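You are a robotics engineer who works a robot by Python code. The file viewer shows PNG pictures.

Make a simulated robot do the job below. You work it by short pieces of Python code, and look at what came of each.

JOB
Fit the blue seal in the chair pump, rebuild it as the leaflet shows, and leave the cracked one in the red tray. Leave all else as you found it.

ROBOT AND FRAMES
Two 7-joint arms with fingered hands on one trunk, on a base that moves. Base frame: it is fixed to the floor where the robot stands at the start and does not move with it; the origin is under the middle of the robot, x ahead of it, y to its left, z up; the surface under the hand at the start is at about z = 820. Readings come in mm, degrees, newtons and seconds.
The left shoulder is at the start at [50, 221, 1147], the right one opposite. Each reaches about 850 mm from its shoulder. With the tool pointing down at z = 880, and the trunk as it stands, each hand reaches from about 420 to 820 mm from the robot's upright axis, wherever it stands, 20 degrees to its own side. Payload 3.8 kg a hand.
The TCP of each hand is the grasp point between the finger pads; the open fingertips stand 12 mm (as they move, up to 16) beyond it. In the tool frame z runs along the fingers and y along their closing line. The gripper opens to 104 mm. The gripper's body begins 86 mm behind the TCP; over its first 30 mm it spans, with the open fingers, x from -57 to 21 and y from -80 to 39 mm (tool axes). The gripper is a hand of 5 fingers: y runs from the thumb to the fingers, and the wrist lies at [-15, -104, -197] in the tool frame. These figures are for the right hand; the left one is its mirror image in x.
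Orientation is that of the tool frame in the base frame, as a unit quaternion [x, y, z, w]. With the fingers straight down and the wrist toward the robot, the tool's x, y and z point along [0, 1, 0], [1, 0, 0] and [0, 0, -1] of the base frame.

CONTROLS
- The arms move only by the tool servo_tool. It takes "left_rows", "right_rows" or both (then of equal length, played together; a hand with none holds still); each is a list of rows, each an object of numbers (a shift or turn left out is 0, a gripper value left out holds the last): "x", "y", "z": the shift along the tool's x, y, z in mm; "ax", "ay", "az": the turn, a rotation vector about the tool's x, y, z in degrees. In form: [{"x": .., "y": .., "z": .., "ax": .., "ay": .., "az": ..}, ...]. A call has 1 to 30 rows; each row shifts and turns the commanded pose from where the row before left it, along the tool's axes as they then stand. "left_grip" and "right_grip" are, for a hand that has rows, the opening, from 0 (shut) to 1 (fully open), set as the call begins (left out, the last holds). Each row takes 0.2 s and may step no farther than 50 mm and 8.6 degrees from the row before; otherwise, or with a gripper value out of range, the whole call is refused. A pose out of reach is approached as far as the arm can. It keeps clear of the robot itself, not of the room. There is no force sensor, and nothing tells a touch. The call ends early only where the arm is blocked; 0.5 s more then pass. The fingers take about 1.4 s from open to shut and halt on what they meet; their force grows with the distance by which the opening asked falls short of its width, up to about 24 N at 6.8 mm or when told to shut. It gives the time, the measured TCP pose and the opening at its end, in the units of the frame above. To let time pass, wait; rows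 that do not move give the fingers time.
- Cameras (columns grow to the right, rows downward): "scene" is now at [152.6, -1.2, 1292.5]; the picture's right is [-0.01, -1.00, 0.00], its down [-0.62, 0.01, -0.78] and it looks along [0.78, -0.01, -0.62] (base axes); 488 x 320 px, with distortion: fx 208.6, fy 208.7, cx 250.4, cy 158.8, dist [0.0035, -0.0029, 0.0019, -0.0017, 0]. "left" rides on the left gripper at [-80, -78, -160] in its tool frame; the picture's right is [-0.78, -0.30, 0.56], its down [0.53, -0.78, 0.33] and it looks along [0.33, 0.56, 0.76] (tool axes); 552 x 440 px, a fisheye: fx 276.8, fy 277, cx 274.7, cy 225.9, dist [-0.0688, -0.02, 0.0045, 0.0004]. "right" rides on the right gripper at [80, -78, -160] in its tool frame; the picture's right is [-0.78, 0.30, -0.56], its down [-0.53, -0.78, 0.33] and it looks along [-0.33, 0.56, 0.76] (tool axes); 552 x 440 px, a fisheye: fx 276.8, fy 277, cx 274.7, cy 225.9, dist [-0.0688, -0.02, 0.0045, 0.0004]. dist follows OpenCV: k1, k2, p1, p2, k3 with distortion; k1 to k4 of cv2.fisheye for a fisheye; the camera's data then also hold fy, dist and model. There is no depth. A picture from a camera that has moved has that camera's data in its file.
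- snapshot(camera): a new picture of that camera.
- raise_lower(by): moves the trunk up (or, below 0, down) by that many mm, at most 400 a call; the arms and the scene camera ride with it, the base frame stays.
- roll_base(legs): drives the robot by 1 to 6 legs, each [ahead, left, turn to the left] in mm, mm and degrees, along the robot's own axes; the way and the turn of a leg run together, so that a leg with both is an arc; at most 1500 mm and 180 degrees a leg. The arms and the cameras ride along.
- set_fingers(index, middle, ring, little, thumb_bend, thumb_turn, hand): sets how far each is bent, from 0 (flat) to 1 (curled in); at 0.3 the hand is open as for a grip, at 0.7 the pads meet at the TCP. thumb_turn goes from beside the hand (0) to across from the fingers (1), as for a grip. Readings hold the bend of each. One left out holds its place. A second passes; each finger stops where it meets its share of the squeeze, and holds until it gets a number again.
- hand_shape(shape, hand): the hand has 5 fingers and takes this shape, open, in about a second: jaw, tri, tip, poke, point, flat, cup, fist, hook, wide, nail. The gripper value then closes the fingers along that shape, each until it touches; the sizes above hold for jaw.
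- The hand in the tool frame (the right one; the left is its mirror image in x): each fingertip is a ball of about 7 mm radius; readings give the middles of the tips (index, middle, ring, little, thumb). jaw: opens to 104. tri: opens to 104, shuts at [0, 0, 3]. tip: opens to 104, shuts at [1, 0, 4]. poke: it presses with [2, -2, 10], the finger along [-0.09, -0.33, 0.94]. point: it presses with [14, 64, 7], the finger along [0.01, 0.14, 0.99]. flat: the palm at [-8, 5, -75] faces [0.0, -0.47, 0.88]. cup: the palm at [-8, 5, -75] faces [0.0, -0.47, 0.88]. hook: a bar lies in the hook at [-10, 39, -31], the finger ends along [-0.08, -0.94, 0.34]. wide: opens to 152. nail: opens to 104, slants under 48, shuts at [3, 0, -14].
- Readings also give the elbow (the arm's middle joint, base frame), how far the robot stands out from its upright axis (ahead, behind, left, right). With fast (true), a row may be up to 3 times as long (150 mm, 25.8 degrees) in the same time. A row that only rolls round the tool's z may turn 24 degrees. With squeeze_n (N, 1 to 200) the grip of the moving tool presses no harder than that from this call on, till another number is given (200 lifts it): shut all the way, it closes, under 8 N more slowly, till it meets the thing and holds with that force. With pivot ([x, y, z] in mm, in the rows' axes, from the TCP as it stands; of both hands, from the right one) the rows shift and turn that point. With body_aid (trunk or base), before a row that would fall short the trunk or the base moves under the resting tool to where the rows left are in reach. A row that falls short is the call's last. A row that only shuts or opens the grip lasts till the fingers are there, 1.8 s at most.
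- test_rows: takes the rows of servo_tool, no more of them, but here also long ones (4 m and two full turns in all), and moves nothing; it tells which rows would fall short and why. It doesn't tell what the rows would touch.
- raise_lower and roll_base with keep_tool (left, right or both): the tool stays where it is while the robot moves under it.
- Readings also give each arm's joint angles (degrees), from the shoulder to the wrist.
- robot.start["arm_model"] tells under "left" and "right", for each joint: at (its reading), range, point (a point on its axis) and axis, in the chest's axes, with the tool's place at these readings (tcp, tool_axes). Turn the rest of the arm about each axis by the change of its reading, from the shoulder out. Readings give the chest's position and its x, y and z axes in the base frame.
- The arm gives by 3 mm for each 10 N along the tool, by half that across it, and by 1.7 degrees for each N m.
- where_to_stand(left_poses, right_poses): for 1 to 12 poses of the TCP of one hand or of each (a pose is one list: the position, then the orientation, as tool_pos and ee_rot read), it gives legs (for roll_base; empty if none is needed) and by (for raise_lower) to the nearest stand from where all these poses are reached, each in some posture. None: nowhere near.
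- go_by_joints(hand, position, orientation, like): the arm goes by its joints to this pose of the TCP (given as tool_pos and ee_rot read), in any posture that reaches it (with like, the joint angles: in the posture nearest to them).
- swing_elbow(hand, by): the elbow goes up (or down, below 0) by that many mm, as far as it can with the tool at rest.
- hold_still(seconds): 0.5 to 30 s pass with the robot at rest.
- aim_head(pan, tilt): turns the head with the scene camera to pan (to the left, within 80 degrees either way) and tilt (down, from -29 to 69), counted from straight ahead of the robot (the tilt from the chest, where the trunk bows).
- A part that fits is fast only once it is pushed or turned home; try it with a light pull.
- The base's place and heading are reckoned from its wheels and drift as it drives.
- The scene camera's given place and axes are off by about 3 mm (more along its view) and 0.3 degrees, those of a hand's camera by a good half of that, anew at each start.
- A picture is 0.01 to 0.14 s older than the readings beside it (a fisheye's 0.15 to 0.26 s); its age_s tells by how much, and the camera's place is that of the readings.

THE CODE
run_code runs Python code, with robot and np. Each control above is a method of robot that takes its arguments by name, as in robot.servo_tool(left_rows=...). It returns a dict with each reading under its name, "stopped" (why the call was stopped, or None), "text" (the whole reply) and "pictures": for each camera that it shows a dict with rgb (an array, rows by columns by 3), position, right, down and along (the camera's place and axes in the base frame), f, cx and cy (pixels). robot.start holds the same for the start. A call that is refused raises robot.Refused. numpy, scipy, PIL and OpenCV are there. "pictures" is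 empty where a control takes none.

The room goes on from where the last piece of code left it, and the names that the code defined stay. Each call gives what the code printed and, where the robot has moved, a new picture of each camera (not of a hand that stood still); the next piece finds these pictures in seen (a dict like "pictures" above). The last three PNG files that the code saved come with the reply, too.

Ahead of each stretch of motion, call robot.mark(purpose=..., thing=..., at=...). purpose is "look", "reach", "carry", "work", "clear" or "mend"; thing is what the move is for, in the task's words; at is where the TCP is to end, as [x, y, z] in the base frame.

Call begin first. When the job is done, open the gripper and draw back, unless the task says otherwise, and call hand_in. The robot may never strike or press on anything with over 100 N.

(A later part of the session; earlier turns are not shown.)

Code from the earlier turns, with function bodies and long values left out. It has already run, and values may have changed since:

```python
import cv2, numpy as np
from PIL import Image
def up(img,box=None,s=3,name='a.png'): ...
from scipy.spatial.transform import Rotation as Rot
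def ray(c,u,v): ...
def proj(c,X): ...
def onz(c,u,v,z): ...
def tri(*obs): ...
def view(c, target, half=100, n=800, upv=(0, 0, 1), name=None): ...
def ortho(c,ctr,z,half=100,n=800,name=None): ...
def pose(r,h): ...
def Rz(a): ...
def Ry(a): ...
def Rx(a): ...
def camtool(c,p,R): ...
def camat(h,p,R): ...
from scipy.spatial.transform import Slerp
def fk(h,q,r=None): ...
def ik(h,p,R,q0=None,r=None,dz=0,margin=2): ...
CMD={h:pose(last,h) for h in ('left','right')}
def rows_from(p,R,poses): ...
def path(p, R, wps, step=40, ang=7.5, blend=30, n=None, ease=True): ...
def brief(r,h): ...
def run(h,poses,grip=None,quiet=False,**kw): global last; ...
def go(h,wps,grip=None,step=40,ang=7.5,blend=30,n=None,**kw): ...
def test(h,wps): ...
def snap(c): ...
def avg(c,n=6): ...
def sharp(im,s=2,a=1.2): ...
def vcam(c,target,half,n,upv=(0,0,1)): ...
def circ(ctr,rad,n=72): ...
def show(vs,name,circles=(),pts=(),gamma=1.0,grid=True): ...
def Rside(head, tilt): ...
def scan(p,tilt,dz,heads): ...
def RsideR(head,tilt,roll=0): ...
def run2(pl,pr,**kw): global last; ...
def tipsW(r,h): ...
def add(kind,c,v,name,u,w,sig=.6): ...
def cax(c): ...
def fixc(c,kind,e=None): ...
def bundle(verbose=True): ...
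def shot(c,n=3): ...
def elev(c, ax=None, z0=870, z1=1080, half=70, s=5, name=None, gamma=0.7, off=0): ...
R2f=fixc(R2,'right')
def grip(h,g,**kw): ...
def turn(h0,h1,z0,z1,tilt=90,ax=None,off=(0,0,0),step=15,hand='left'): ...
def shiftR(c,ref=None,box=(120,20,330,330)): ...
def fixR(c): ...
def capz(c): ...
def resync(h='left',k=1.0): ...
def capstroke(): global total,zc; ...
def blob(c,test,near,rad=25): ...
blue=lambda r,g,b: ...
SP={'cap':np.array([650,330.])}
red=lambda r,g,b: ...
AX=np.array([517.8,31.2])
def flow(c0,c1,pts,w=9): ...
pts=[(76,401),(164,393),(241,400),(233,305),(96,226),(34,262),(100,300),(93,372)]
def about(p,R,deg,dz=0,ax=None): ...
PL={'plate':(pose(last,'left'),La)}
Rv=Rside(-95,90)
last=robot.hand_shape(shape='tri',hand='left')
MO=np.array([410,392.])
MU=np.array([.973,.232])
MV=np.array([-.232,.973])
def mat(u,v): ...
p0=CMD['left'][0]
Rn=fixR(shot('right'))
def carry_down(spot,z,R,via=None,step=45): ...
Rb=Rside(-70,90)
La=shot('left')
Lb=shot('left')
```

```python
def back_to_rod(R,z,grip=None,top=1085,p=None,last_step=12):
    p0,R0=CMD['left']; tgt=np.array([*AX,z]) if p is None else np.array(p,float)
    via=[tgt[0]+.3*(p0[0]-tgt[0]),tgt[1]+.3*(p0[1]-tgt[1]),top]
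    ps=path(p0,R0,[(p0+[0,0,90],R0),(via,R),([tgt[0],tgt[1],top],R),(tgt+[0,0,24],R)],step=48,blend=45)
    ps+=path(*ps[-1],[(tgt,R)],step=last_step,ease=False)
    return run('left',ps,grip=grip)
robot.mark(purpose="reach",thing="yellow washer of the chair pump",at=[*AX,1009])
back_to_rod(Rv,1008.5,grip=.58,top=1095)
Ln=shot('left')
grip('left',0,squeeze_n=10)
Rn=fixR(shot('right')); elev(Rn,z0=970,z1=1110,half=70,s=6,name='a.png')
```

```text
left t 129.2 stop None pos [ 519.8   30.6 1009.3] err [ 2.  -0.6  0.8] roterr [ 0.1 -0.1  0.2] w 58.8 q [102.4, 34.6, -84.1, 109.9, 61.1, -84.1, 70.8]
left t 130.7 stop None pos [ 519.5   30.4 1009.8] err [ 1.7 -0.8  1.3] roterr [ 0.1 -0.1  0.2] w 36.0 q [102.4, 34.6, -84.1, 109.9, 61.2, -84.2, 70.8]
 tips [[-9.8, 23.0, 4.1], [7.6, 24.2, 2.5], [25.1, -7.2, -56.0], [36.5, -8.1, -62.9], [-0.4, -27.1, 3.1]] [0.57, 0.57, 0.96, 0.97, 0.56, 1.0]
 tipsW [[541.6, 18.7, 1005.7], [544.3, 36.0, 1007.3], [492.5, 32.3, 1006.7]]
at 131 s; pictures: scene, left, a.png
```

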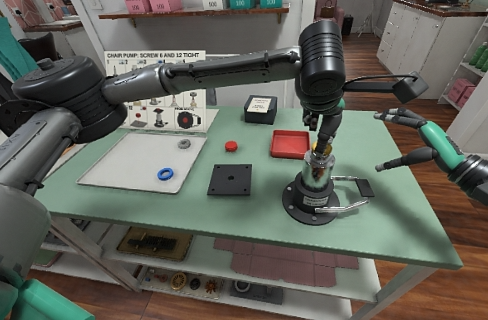

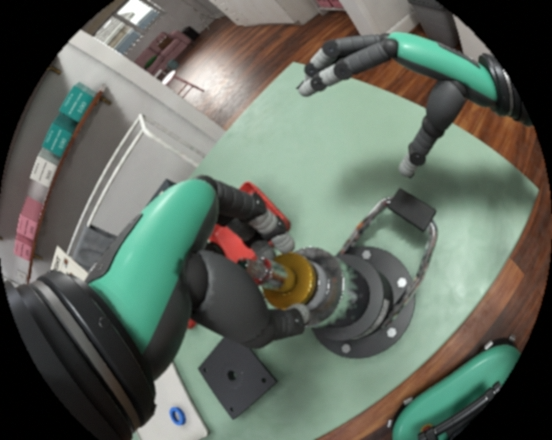

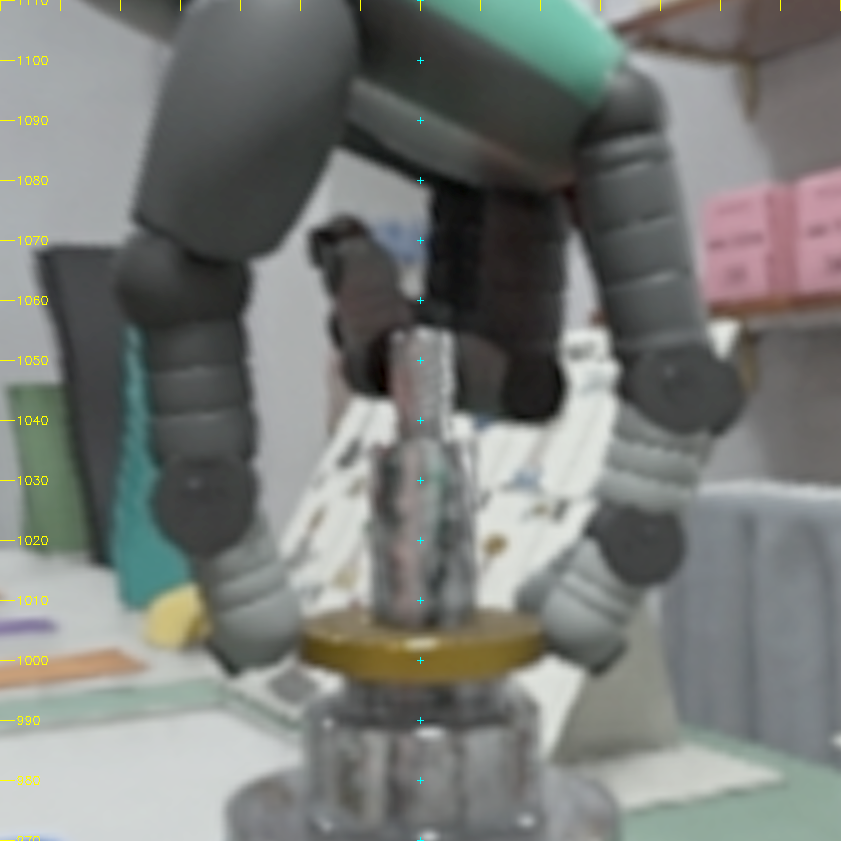

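```python
robot.mark(purpose="carry",thing="yellow washer of the chair pump",at=[*SP['yellow'],836])
p0=CMD['left'][0]
go('left',[([p0[0]-.7,p0[1],1020],Rv),([p0[0]-.7,p0[1],1078],Rv)],step=11,blend=3); print(last['left_fingertips'])
Rn=fixR(shot('right')); elev(Rn,z0=970,z1=1110,half=70,s=6,name='a.png')
```

```text
left t 132.8 stop None pos [ 517.8   29.5 1079.5] err [ 0.7 -1.7  1.5] roterr [ 0.  -0.   0.2] w 2.1 q [108.4, 32.7, -79.3, 106.0, 68.3, -89.2, 66.9]
[[-9.6, 7.9, 3.8], [9.1, 8.9, 3.5], [24.9, -8.4, -55.4], [35.8, -8.9, -62.2], [-0.4, -9.7, 2.4]]
at 133 s; pictures: scene, left, a.png
```

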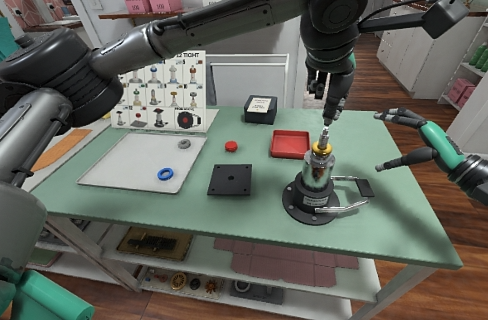

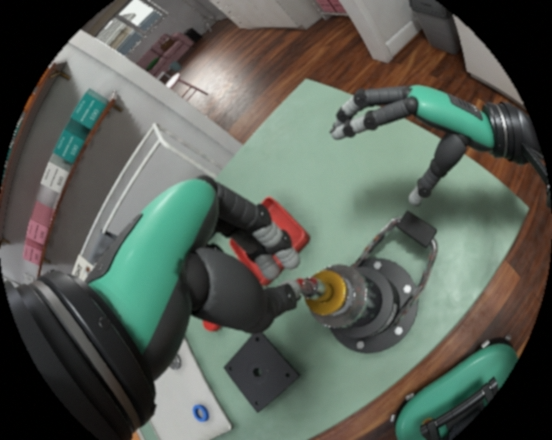

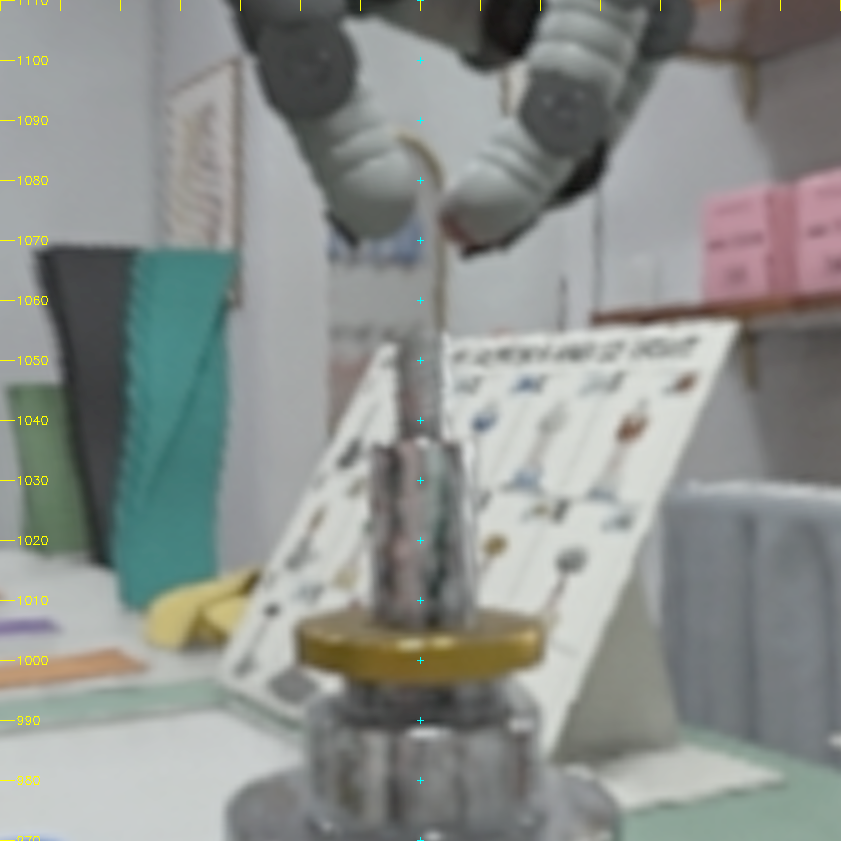

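```python
Lq=PL['plate_rel'][1]; Ln=shot('left'); Sn=shot('scene')
ims=[]
for q in (Lq,Ln,Sn):
    im=ortho(q,SP['plate'],838.5,100,500); im=(255*(im/255.)**.6).astype(np.uint8)
    for a in (63.3,153.3,243.3,333.3):
        for rr in (84.85,63.6):
            P_=rr*np.array([np.cos(np.radians(a)),np.sin(np.radians(a))]); cv2.drawMarker(im,(int(round(249.5-P_[1]*2.495)),int(round(249.5-P_[0]*2.495))),(0,255,255),cv2.MARKER_CROSS,10,1)
    ims.append(im)
Image.fromarray(np.hstack(ims)).save('a.png')
```

```text
at 133 s; pictures: a.png
```

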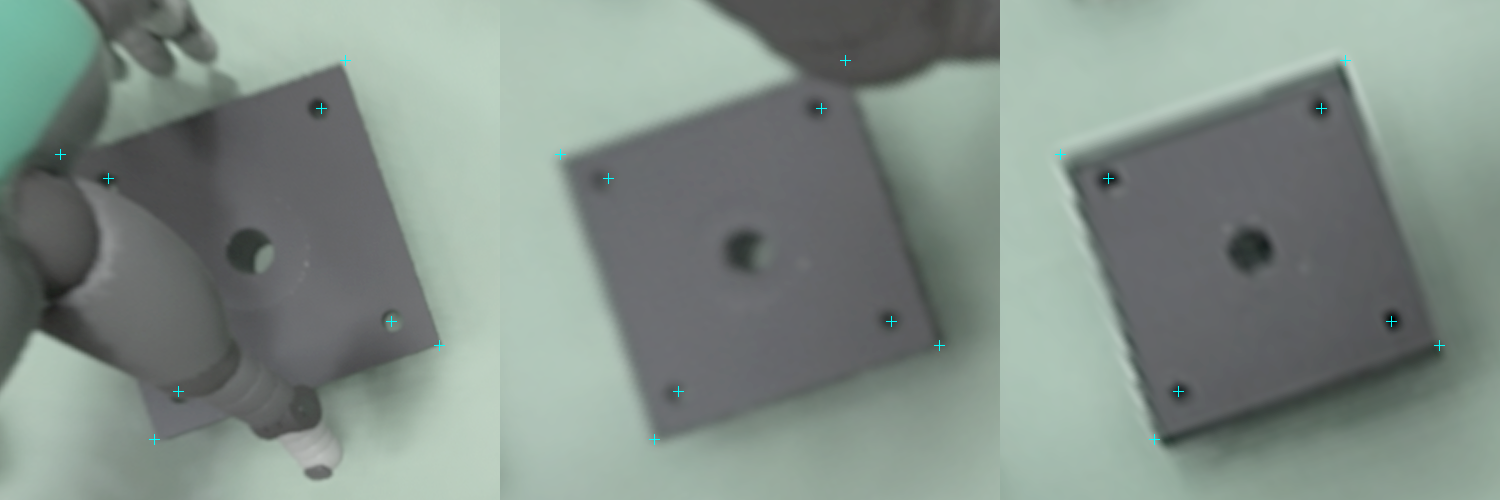

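```python
CMD['left']=(CMD['left'][0]+[1.2,-.9,1.1],CMD['left'][1])
robot.mark(purpose="mend",thing="yellow washer of the chair pump",at=[*AX,1005])
run('left',[CMD['left']],grip=.56,quiet=True)
ps=path(*CMD['left'],[([*AX,1025],Rv)],step=25); ps+=path(*ps[-1],[([*AX,1004.8],Rv)],step=10,ease=False)
run('left',ps)
grip('left',0,squeeze_n=12)
Ra=fixR(shot('right'))
go('left',[([*AX,1018],Rv)],n=4); print(last['left_fingertips'])
Rn=fixR(shot('right'))
Image.fromarray(np.hstack([elev(q,z0=975,z1=1065,half=50,s=7) for q in (Ra,Rn)])).save('a.png')
```

```text
left t 135.8 stop None pos [ 515.8   31.9 1004.9] err [-2.   0.7  0.1] roterr [ 0.1 -0.1  0.2] w 58.4 q [101.1, 35.0, -84.3, 110.6, 60.0, -83.8, 71.2]
left t 137.7 stop None pos [ 515.9   32.  1004.8] err [-1.9  0.8  0. ] roterr [ 0.1 -0.1  0.2] w 34.1 q [101.0, 35.0, -84.3, 110.6, 60.0, -83.8, 71.2]
 tips [[-8.7, 23.6, 3.2], [8.7, 23.1, 3.5], [24.2, -7.2, -60.9], [36.7, -8.7, -67.0], [0.3, -25.4, 3.4]] [0.57, 0.58, 0.99, 1.0, 0.57, 1.0]
 tipsW [[538.7, 21.4, 1001.6], [539.6, 38.7, 1001.3], [490.6, 34.4, 1001.4]]
left t 139.0 stop None pos [ 518.3   33.3 1017.5] err [ 0.5  2.1 -0.5] roterr [ 0.1 -0.1  0.2] w 33.6 q [102.0, 34.7, -83.2, 110.0, 61.3, -84.8, 70.3]
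[[-8.7, 23.6, 3.2], [10.7, 23.6, 4.2], [24.8, -4.9, -65.6], [36.8, -5.7, -70.1], [0.3, -25.4, 3.4]]
at 139 s; pictures: scene, left, a.png
```

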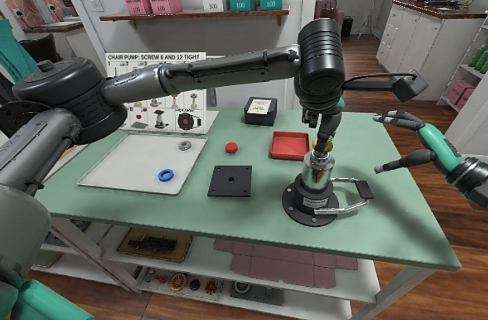

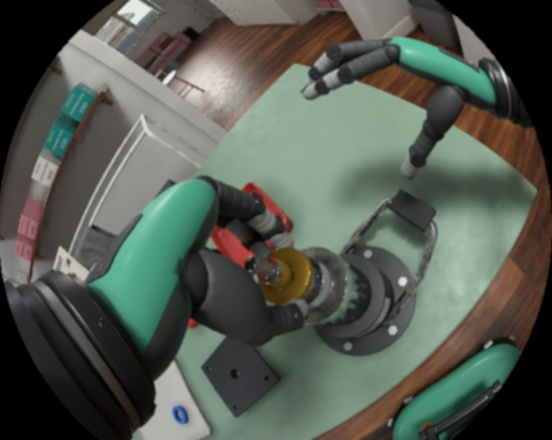

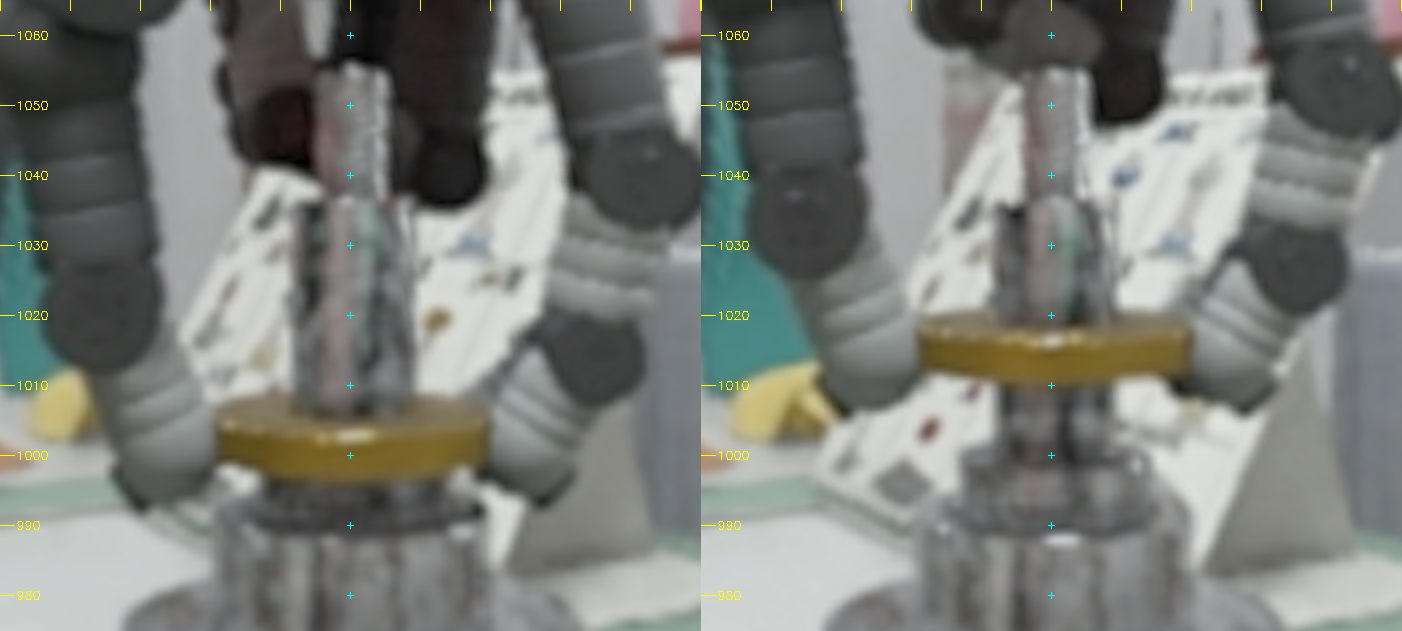

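```python
CMD['left']=(CMD['left'][0]+[-.6,1.0,-.3],CMD['left'][1])
SP['plate']=np.array([509.8,262.3])
def corner(ang,d): return SP['plate']+(84.85-d)*np.array([np.cos(np.radians(ang)),np.sin(np.radians(ang))])
SP['yellow']=corner(243.8,14); Ry_=Rside(-125,90)
robot.mark(purpose="carry",thing="yellow washer of the chair pump",at=[*SP['yellow'],844.5])
p0=CMD['left'][0]
ps=path(*CMD['left'],[([p0[0],p0[1],1072],Rv)],step=14,ease=False)
ps+=path(*ps[-1],[([p0[0],p0[1]+5,1085],Rv),([485,170,1080],Rside(-110,90)),([*SP['yellow'],930],Ry_),([*SP['yellow'],853],Ry_)],step=42,blend=60)
run('left',ps); print(last['left_fingertips'])
Ln=shot('left'); Rn=fixR(shot('right'))
p,R=pose(last,'left')
show([vcam(Ln,[*SP['yellow'],846],50,700),vcam(Rn,[*SP['yellow'],846],50,700)],'a.png',circles=[([*SP['yellow'],853.5],20)],pts=[[*corner(243.8,0),838.5],[*corner(243.8,21.2),838.5]],gamma=.7)
```

```text
left t 142.5 stop None pos [477.2 198.  853.6] err [-1.3 -0.7  0.6] roterr [-0.3  0.3  0. ] w 33.3 q [78.6, 72.3, -85.6, 119.2, 67.4, -44.8, 17.8]
[[-8.7, 23.6, 3.2], [9.3, 23.4, 4.2], [24.8, -4.9, -65.6], [36.8, -5.7, -70.1], [0.3, -25.4, 3.4]]
at 142 s; pictures: scene, left, a.png
```

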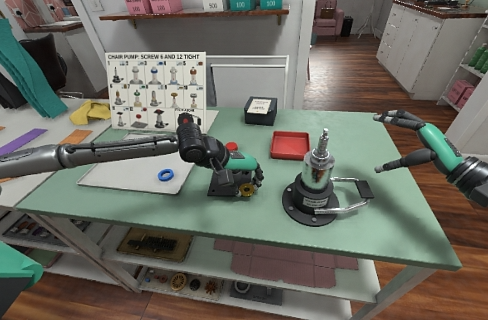

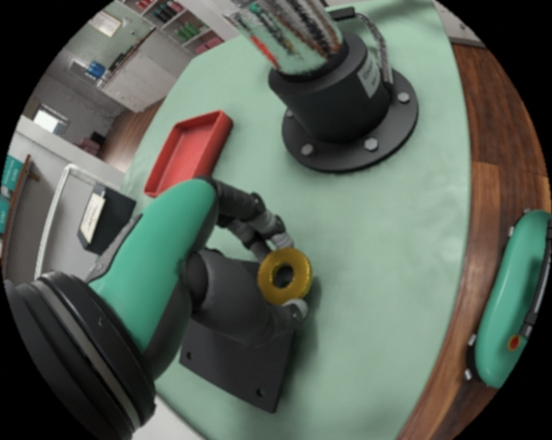

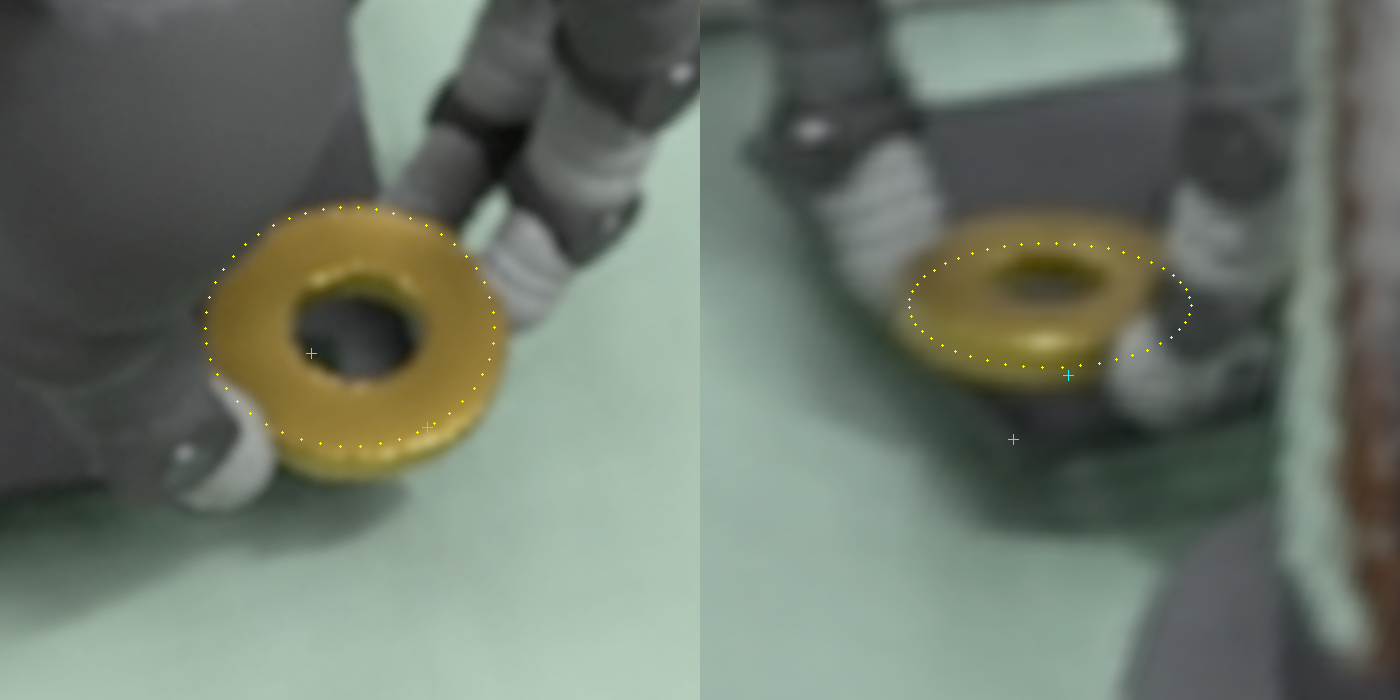

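```python
v1,v2=vcam(Ln,[*SP['yellow'],846],50,700),vcam(Rn,[*SP['yellow'],846],50,700)
W,e=tri((v1,358,326),(v2,347,281)); print(W,e,SP['yellow'])
dxy=SP['yellow']-W[:2]+np.array([.2,.4]); dz=838.5+6+.5-W[2]; print(dxy,dz)
dxy=np.clip(dxy,-2.5,2.5)
go('left',[(CMD['left'][0]+[*dxy,max(dz,-10.5)],Ry_)],n=3)
La=shot('left')
robot.mark(purpose="clear",thing="yellow washer of the chair pump",at=[*SP['yellow'],900])
grip('left',.5)
Lb=shot('left'); PL['yellow']=(CMD['left'],Lb)
up(np.hstack([La['rgb'][220:340,235:355],Lb['rgb'][220:340,235:355]]),None,5,'a.png')
```

```text
[477.1 197.3 856.7] [[-0.4, -9.3], [-7.0, 5.6]] [478.5 198.7]
[1.7 1.8] -11.718468951898558
left t 143.4 stop None pos [479.2 197.9 846. ] err [-1.  -2.6  3.5] roterr [-0.2 -0.1 -0.2] w 33.5 q [77.7, 71.6, -85.9, 118.1, 66.6, -43.5, 17.5]
left t 145.1 stop None pos [479.1 200.9 844.4] err [-1.1  0.4  1.9] roterr [-0.2  0.2  0. ] w 52.5 q [77.6, 71.6, -86.0, 117.9, 66.6, -43.5, 17.5]
 tips [[-8.6, 33.1, 3.8], [9.2, 33.9, 3.2], [25.3, -6.8, -54.8], [35.9, -8.0, -62.9], [0.1, -35.1, 2.9]] [0.5, 0.5, 0.95, 0.97, 0.51, 1.0]
 tipsW [[501.3, 174.9, 840.6], [512.1, 189.0, 841.2], [450.4, 221.1, 841.5]]
at 145 s; pictures: scene, left, a.png
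```

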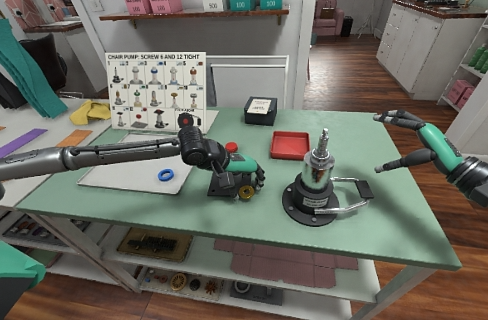

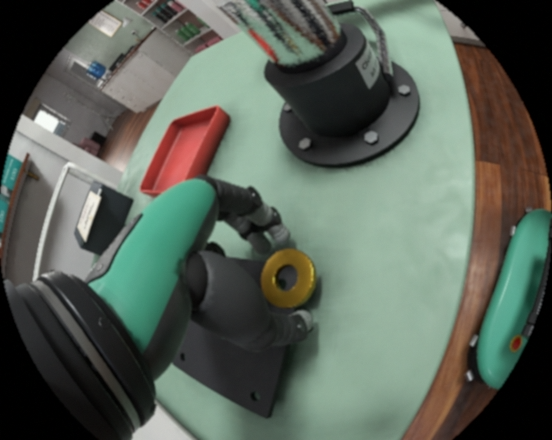

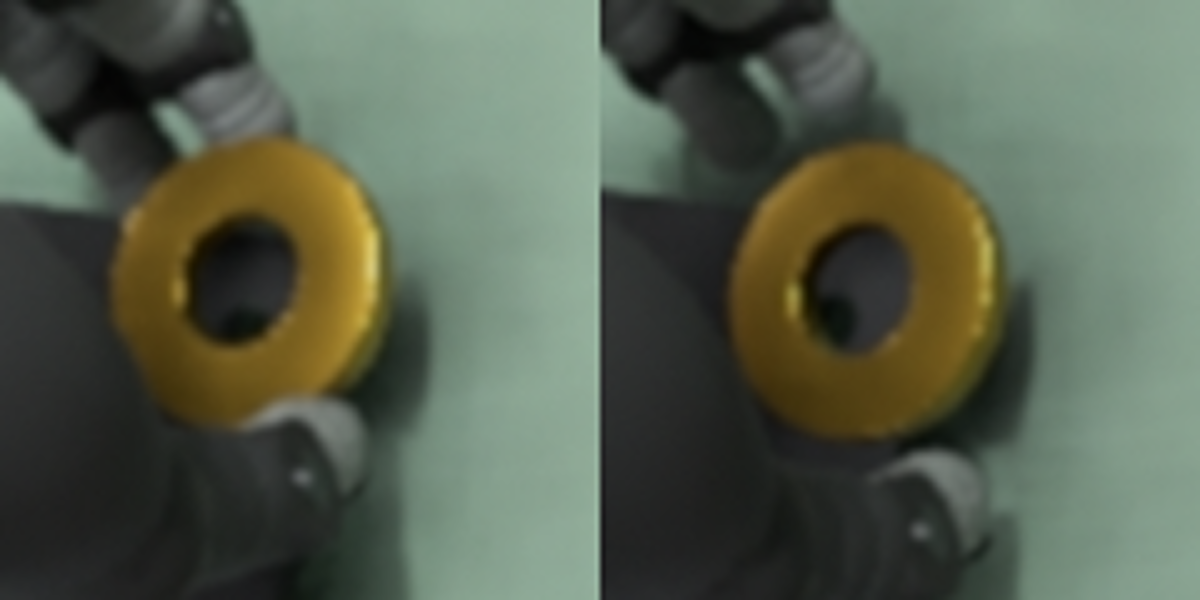

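```python
def gp(ctr,R,off=(0,0,3.5)): return np.array(ctr,float)-R.apply(off)
Rs=Rside(-92,45); ps_=gp([*AX,957],Rs)
robot.mark(purpose="reach",thing="sleeve of the chair pump",at=ps_.tolist())
p0,R0_=CMD['left']
run('left',path(p0,R0_,[(p0+[0,0,25],R0_)],step=15,ease=False),quiet=True)
ps=path(*CMD['left'],[(p0+[0,-5,120],Rside(-115,75)),(ps_+[0,75,45],Rs),(ps_+[0,25,12],Rs)],step=40,ang=8,blend=40)
ps+=path(*ps[-1],[(ps_,Rs)],step=14,ease=False)
run('left',ps,grip=.92); print(tipsW(last,'left'))
Rn=fixR(shot('right')); elev(Rn,z0=880,z1=1090,half=80,s=4,name='a.png')
```

```text
left t 148.6 stop None pos [515.6  32.9 960.7] err [-2.3 -0.8  1.2] roterr [ 0.   0.1 -0.1] w 96.7 q [81.2, 58.0, -80.9, 117.7, 60.1, -36.3, 82.8]
[[569.7  21.8 963.3]
 [570.8  34.8 951.3]
 [510.9  89.7 981.6]
 [510.2 101.4 979.4]
 [459.8  32.5 958.8]]
at 149 s; pictures: scene, left, a.png
```

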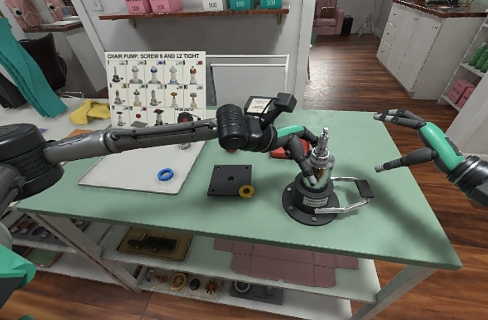

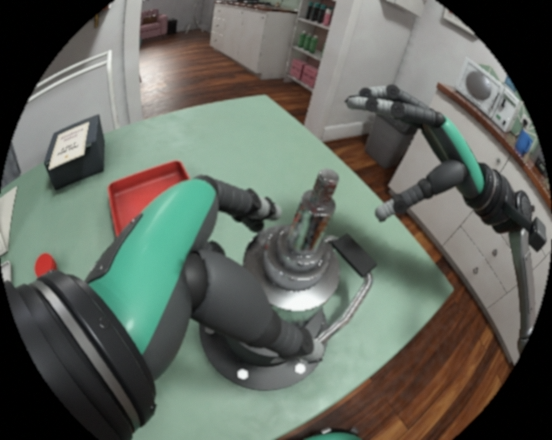

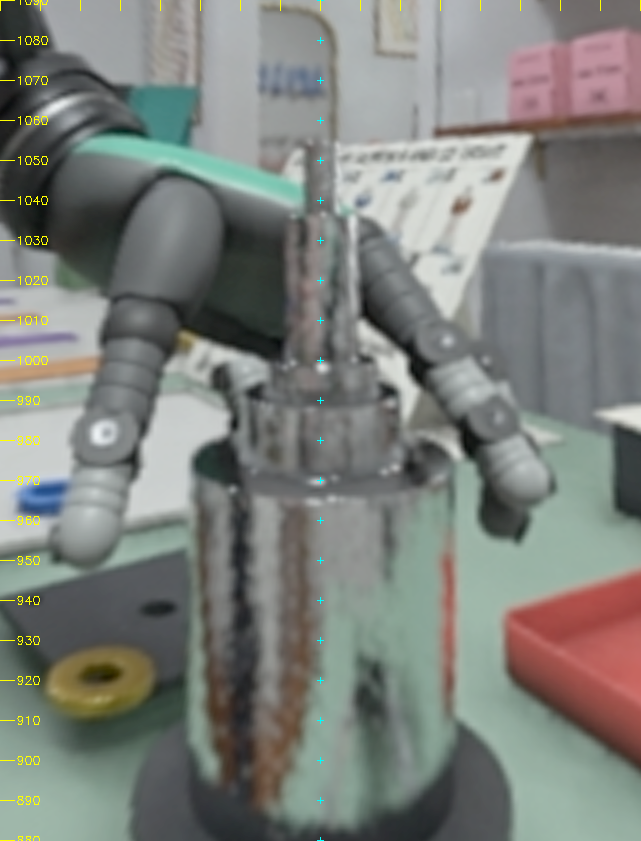

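```python
grip('left',0,squeeze_n=20)
robot.mark(purpose="carry",thing="sleeve of the chair pump",at=[*SP['sleeve'],885])
go('left',[(ps_+[0,0,25],Rs)],step=7); print(last['left_fingertips'])
Rn=fixR(shot('right')); elev(Rn,z0=870,z1=1090,half=80,s=4,name='a.png')
```

```text
left t 150.5 stop None pos [515.8  33.  960.4] err [-2.1 -0.7  0.9] roterr [ 0.1  0.1 -0.2] w 64.5 q [81.2, 58.0, -80.9, 117.7, 60.1, -36.3, 82.8]
 tips [[-8.9, 37.3, 4.0], [7.9, 39.5, 3.9], [25.3, -6.8, -54.8], [35.1, -7.9, -61.5], [-0.8, -39.7, 2.3]] [0.46, 0.44, 0.95, 0.96, 0.46, 0.99]
 tipsW [[552.7, 22.4, 963.8], [555.4, 34.3, 952.0], [476.0, 32.4, 959.4]]
left t 152.0 stop None pos [516.8  33.3 985.4] err [-1.1 -0.4  0.9] roterr [ 0.1  0.1 -0.2] w 55.5 q [83.5, 58.2, -79.2, 118.3, 64.0, -38.9, 81.5]
[[-9.8, 37.4, 4.0], [9.6, 37.6, 3.8], [23.9, -6.0, -64.1], [36.0, -7.0, -70.7], [0.4, -35.7, 2.8]]
at 152 s; pictures: scene, left, a.png
```

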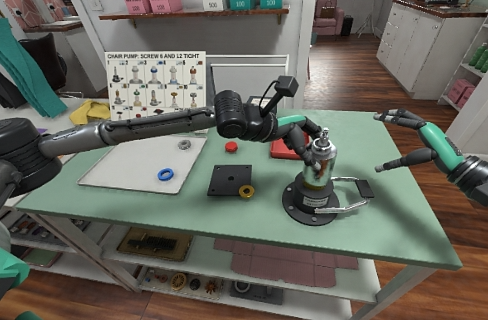

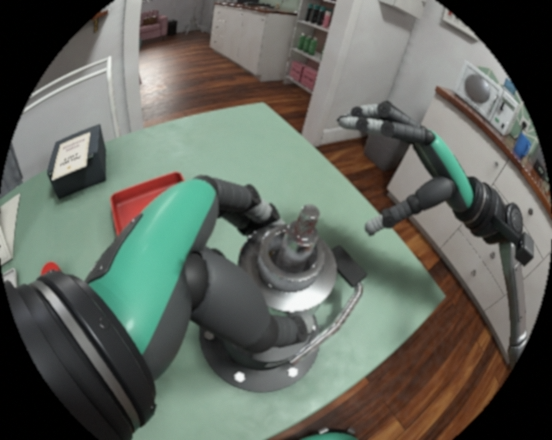

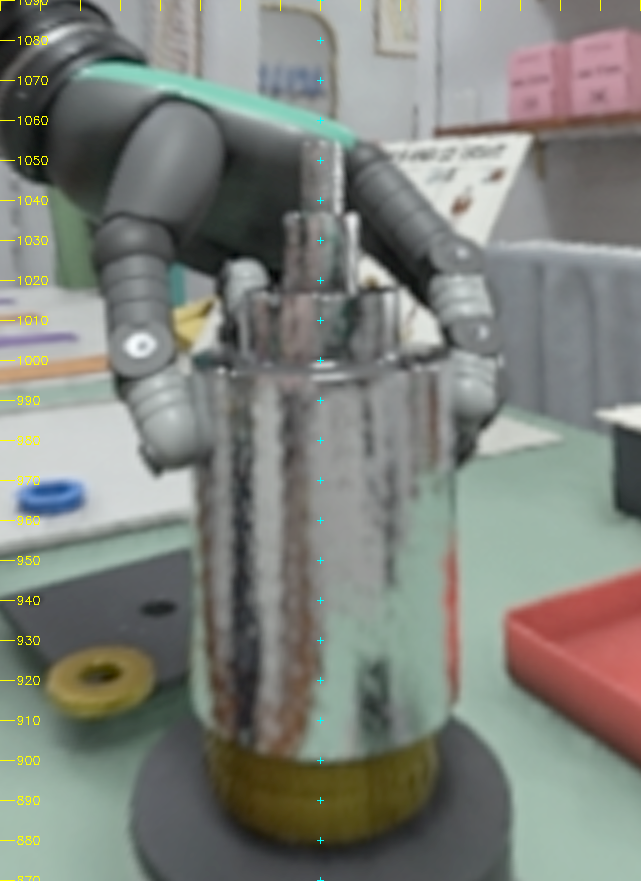

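```python
go('left',[(ps_+[0,0,178],Rs)],step=22); print(last['left_fingertips'])
Rn=fixR(shot('right')); elev(Rn,z0=870,z1=1130,half=80,s=4,name='a.png')
elev(Rn,z0=920,z1=1010,half=45,s=10,name='b.png')
```

```text
left t 154.1 stop None pos [ 518.4   33.3 1137.2] err [ 0.5 -0.4 -0.3] roterr [ 0.1  0.1 -0.2] w 55.6 q [98.1, 54.7, -70.3, 113.8, 83.0, -54.6, 76.8]
[[-9.8, 37.4, 4.0], [9.6, 37.6, 3.8], [24.7, -5.1, -65.5], [36.6, -6.1, -71.3], [0.4, -35.7, 2.8]]
at 154 s; pictures: scene, left, a.png, b.png
```

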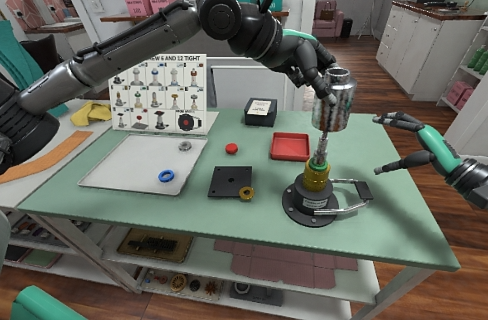

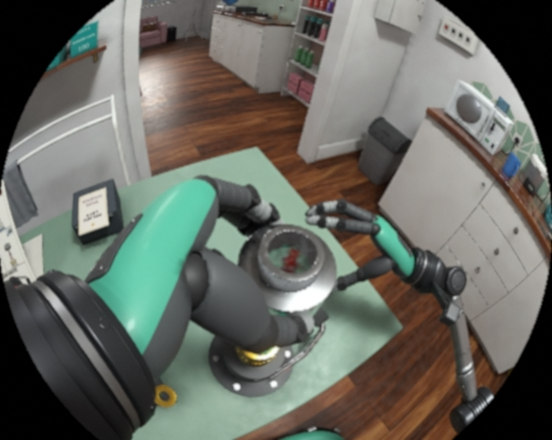

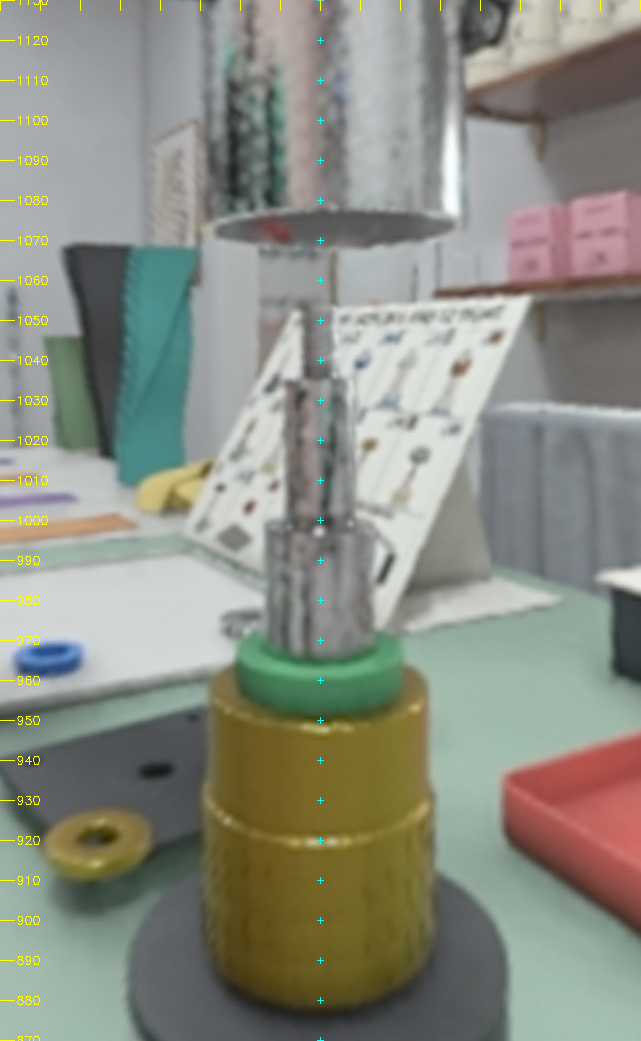

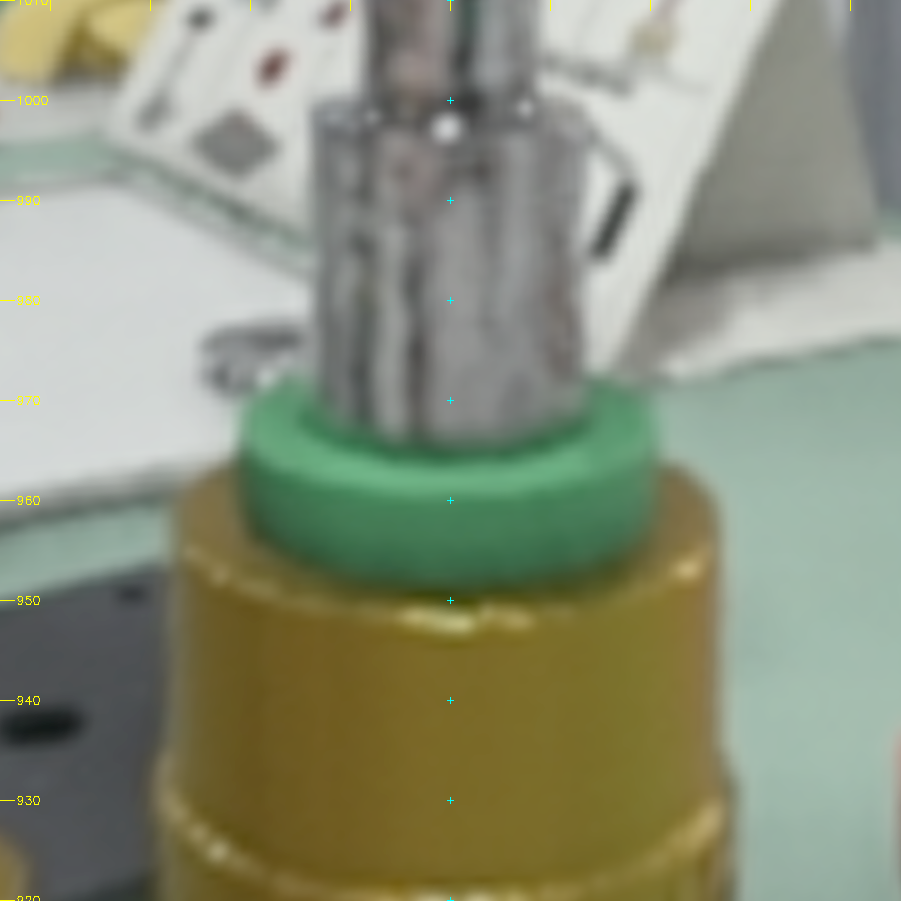

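```python
SP.update(sleeve=mat(205,215),nut=mat(105,245),bush=mat(130,135))
Rs2=Rside(-35,45); pt=gp([*SP['sleeve'],886],Rs2); print(pt)
robot.mark(purpose="carry",thing="sleeve of the chair pump",at=pt.tolist())
carry_down(pt,888.3,Rs2); print(last['left_fingertips'])
La=shot('left')
```

```text
[557.6 650.2 888.5]
left t 158.6 stop None pos [557.9 651.4 890.9] err [0.3 1.2 2.6] roterr [0.1 0.1 0.1] w 55.3 q [68.9, 85.6, -81.7, 65.5, 124.7, -17.0, 26.7]
[[-7.7, 36.0, 4.2], [9.6, 37.6, 3.8], [26.6, -5.1, -66.2], [36.6, -6.1, -71.3], [-0.8, -35.9, 2.8]]
at 159 s; pictures: scene, left
```

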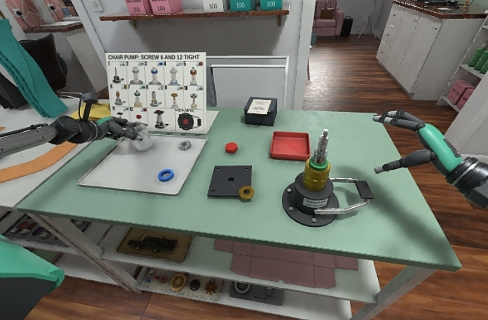

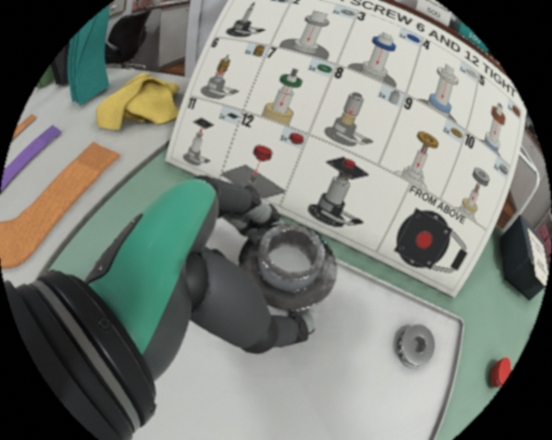

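```python
robot.mark(purpose="clear",thing="sleeve of the chair pump",at=[510,685,960])
grip('left',.92)
Lb=shot('left',6); PL['sleeve']=(CMD['left'],Lb)
up(np.hstack([La['rgb'][200:360,215:375],Lb['rgb'][200:360,215:375]]),None,4,'a.png')
c=dict(Lb); c['rgb']=sharp(Lb['rgb'],1.2,1.0)
view(c,[700,690,930],230,1300,name='b.png')
print(last['left_elbow'])
```

```text
left t 160.3 stop None pos [557.9 651.5 890.6] err [0.3 1.3 2.3] roterr [0.1 0.1 0.1] w 96.8 q [68.8, 85.5, -81.7, 65.4, 124.8, -17.0, 26.5]
 tips [[-9.0, 55.3, 4.3], [8.7, 55.7, 4.3], [25.8, -6.4, -56.1], [37.1, -8.0, -63.0], [-0.5, -56.2, 3.5]] [0.33, 0.33, 0.95, 0.97, 0.33, 0.97]
 tipsW [[597.2, 691.5, 893.9], [587.2, 699.0, 881.4], [528.1, 603.8, 888.4]]
[98.2, 509.5, 1124.7]
at 160 s; pictures: scene, left, a.png, b.png
```

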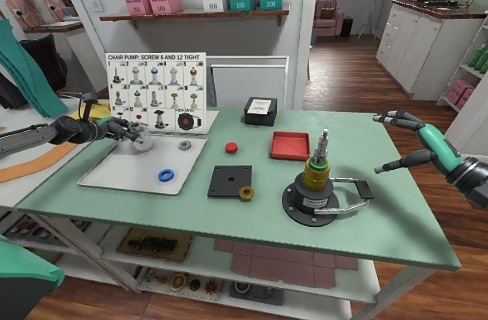

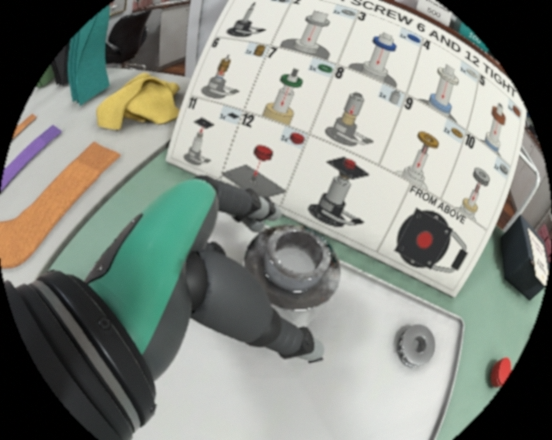

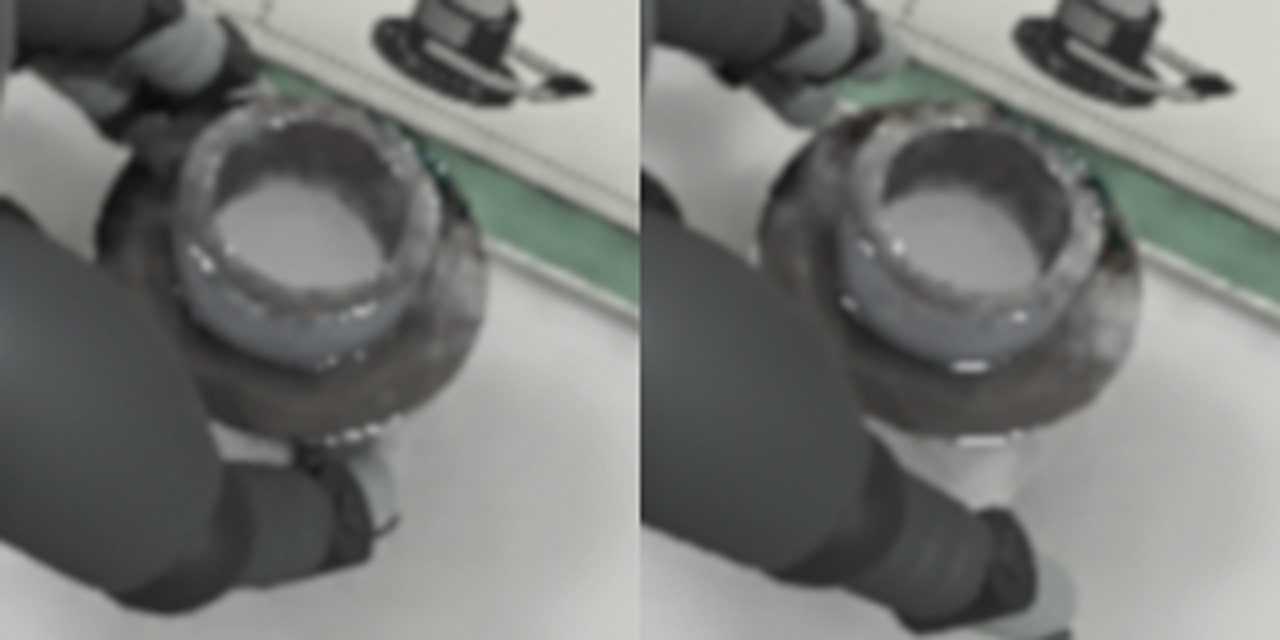

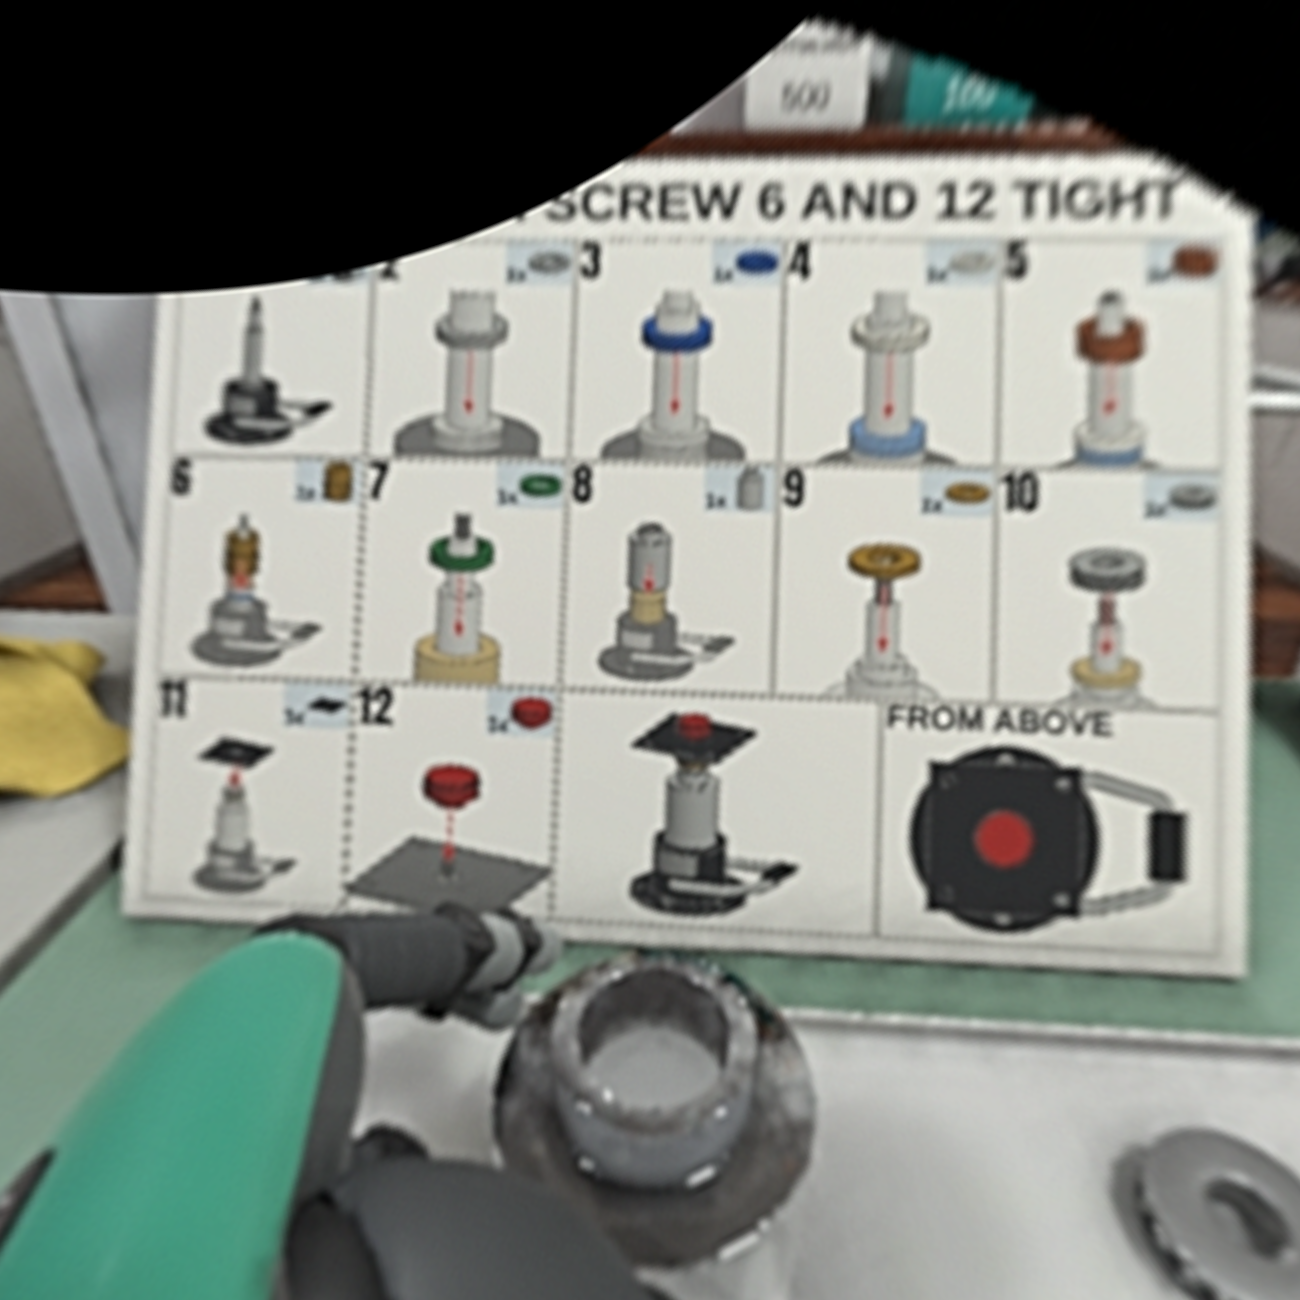

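```python
Rt=Rside(-92,55); pw=gp([*AX,967],Rt)
p0,R0_=CMD['left']
robot.mark(purpose="reach",thing="green ring of the chair pump",at=pw.tolist())
ps=path(p0,R0_,[(p0+R0_.apply([0,0,-55])+[0,0,30],R0_),([515,300,1030],Rside(-70,52)),(pw+[0,55,40],Rt)],step=48,blend=50)
run('left',ps)
last=robot.hand_shape(shape='tip',hand='left'); print(last['left_fingertips'],last['left_bend'],last['left_gripper_width'])
go('left',[(pw+[0,12,8],Rt)],grip=.6,step=18); print(last['left_fingertips']); print(tipsW(last,'left'))
Rn=fixR(shot('right')); print(flow(R2f,Rn,pts)); elev(Rn,z0=900,z1=1070,half=70,s=6,name='a.png')
```

```text
left t 163.8 stop None pos [ 519.8   85.9 1012.2] err [ 1.9 -2.3  2.3] roterr [ 0.   0.3 -0. ] w 96.8 q [76.8, 60.4, -62.9, 118.5, 70.2, -55.3, 68.3]
[[0.4, 58.2, 1.0], [9.1, -3.0, -42.0], [24.8, -6.6, -55.6], [37.6, -7.4, -62.2], [0.2, -59.5, 2.4]] [0.31, 0.9, 0.95, 0.96, 0.28, 0.97] 97.1
left t 166.1 stop None pos [518.7  45.2 978.5] err [ 0.8 -0.   0.6] roterr [0.2 0.  0.2] w 56.0 q [74.7, 53.9, -67.2, 117.7, 60.1, -54.0, 75.4]
[[0.2, 34.4, 3.7], [9.1, -3.5, -48.2], [24.8, -6.6, -55.6], [35.5, -7.8, -62.7], [-0.5, -36.1, 2.5]]
[[ 553.    42.2  975.3]
 [ 516.3   80.3 1012.9]
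 [ 513.8   97.5 1010. ]
 [ 513.   110.4 1009.7]
 [ 482.6   44.5  976.8]]
[[0.07999999821186066, 0.12999999523162842], [0.05000000074505806, 0.029999999329447746], [0.07999999821186066, -0.0], [0.019999999552965164, 0.0], [-0.30000001192092896, -0.5099999904632568], [0.11999999731779099, 0.11999999731779099], [51.060001373291016, 55.2599983215332], [0.12999999523162842, -0.05999999865889549]]
at 166 s; pictures: scene, left, a.png
```

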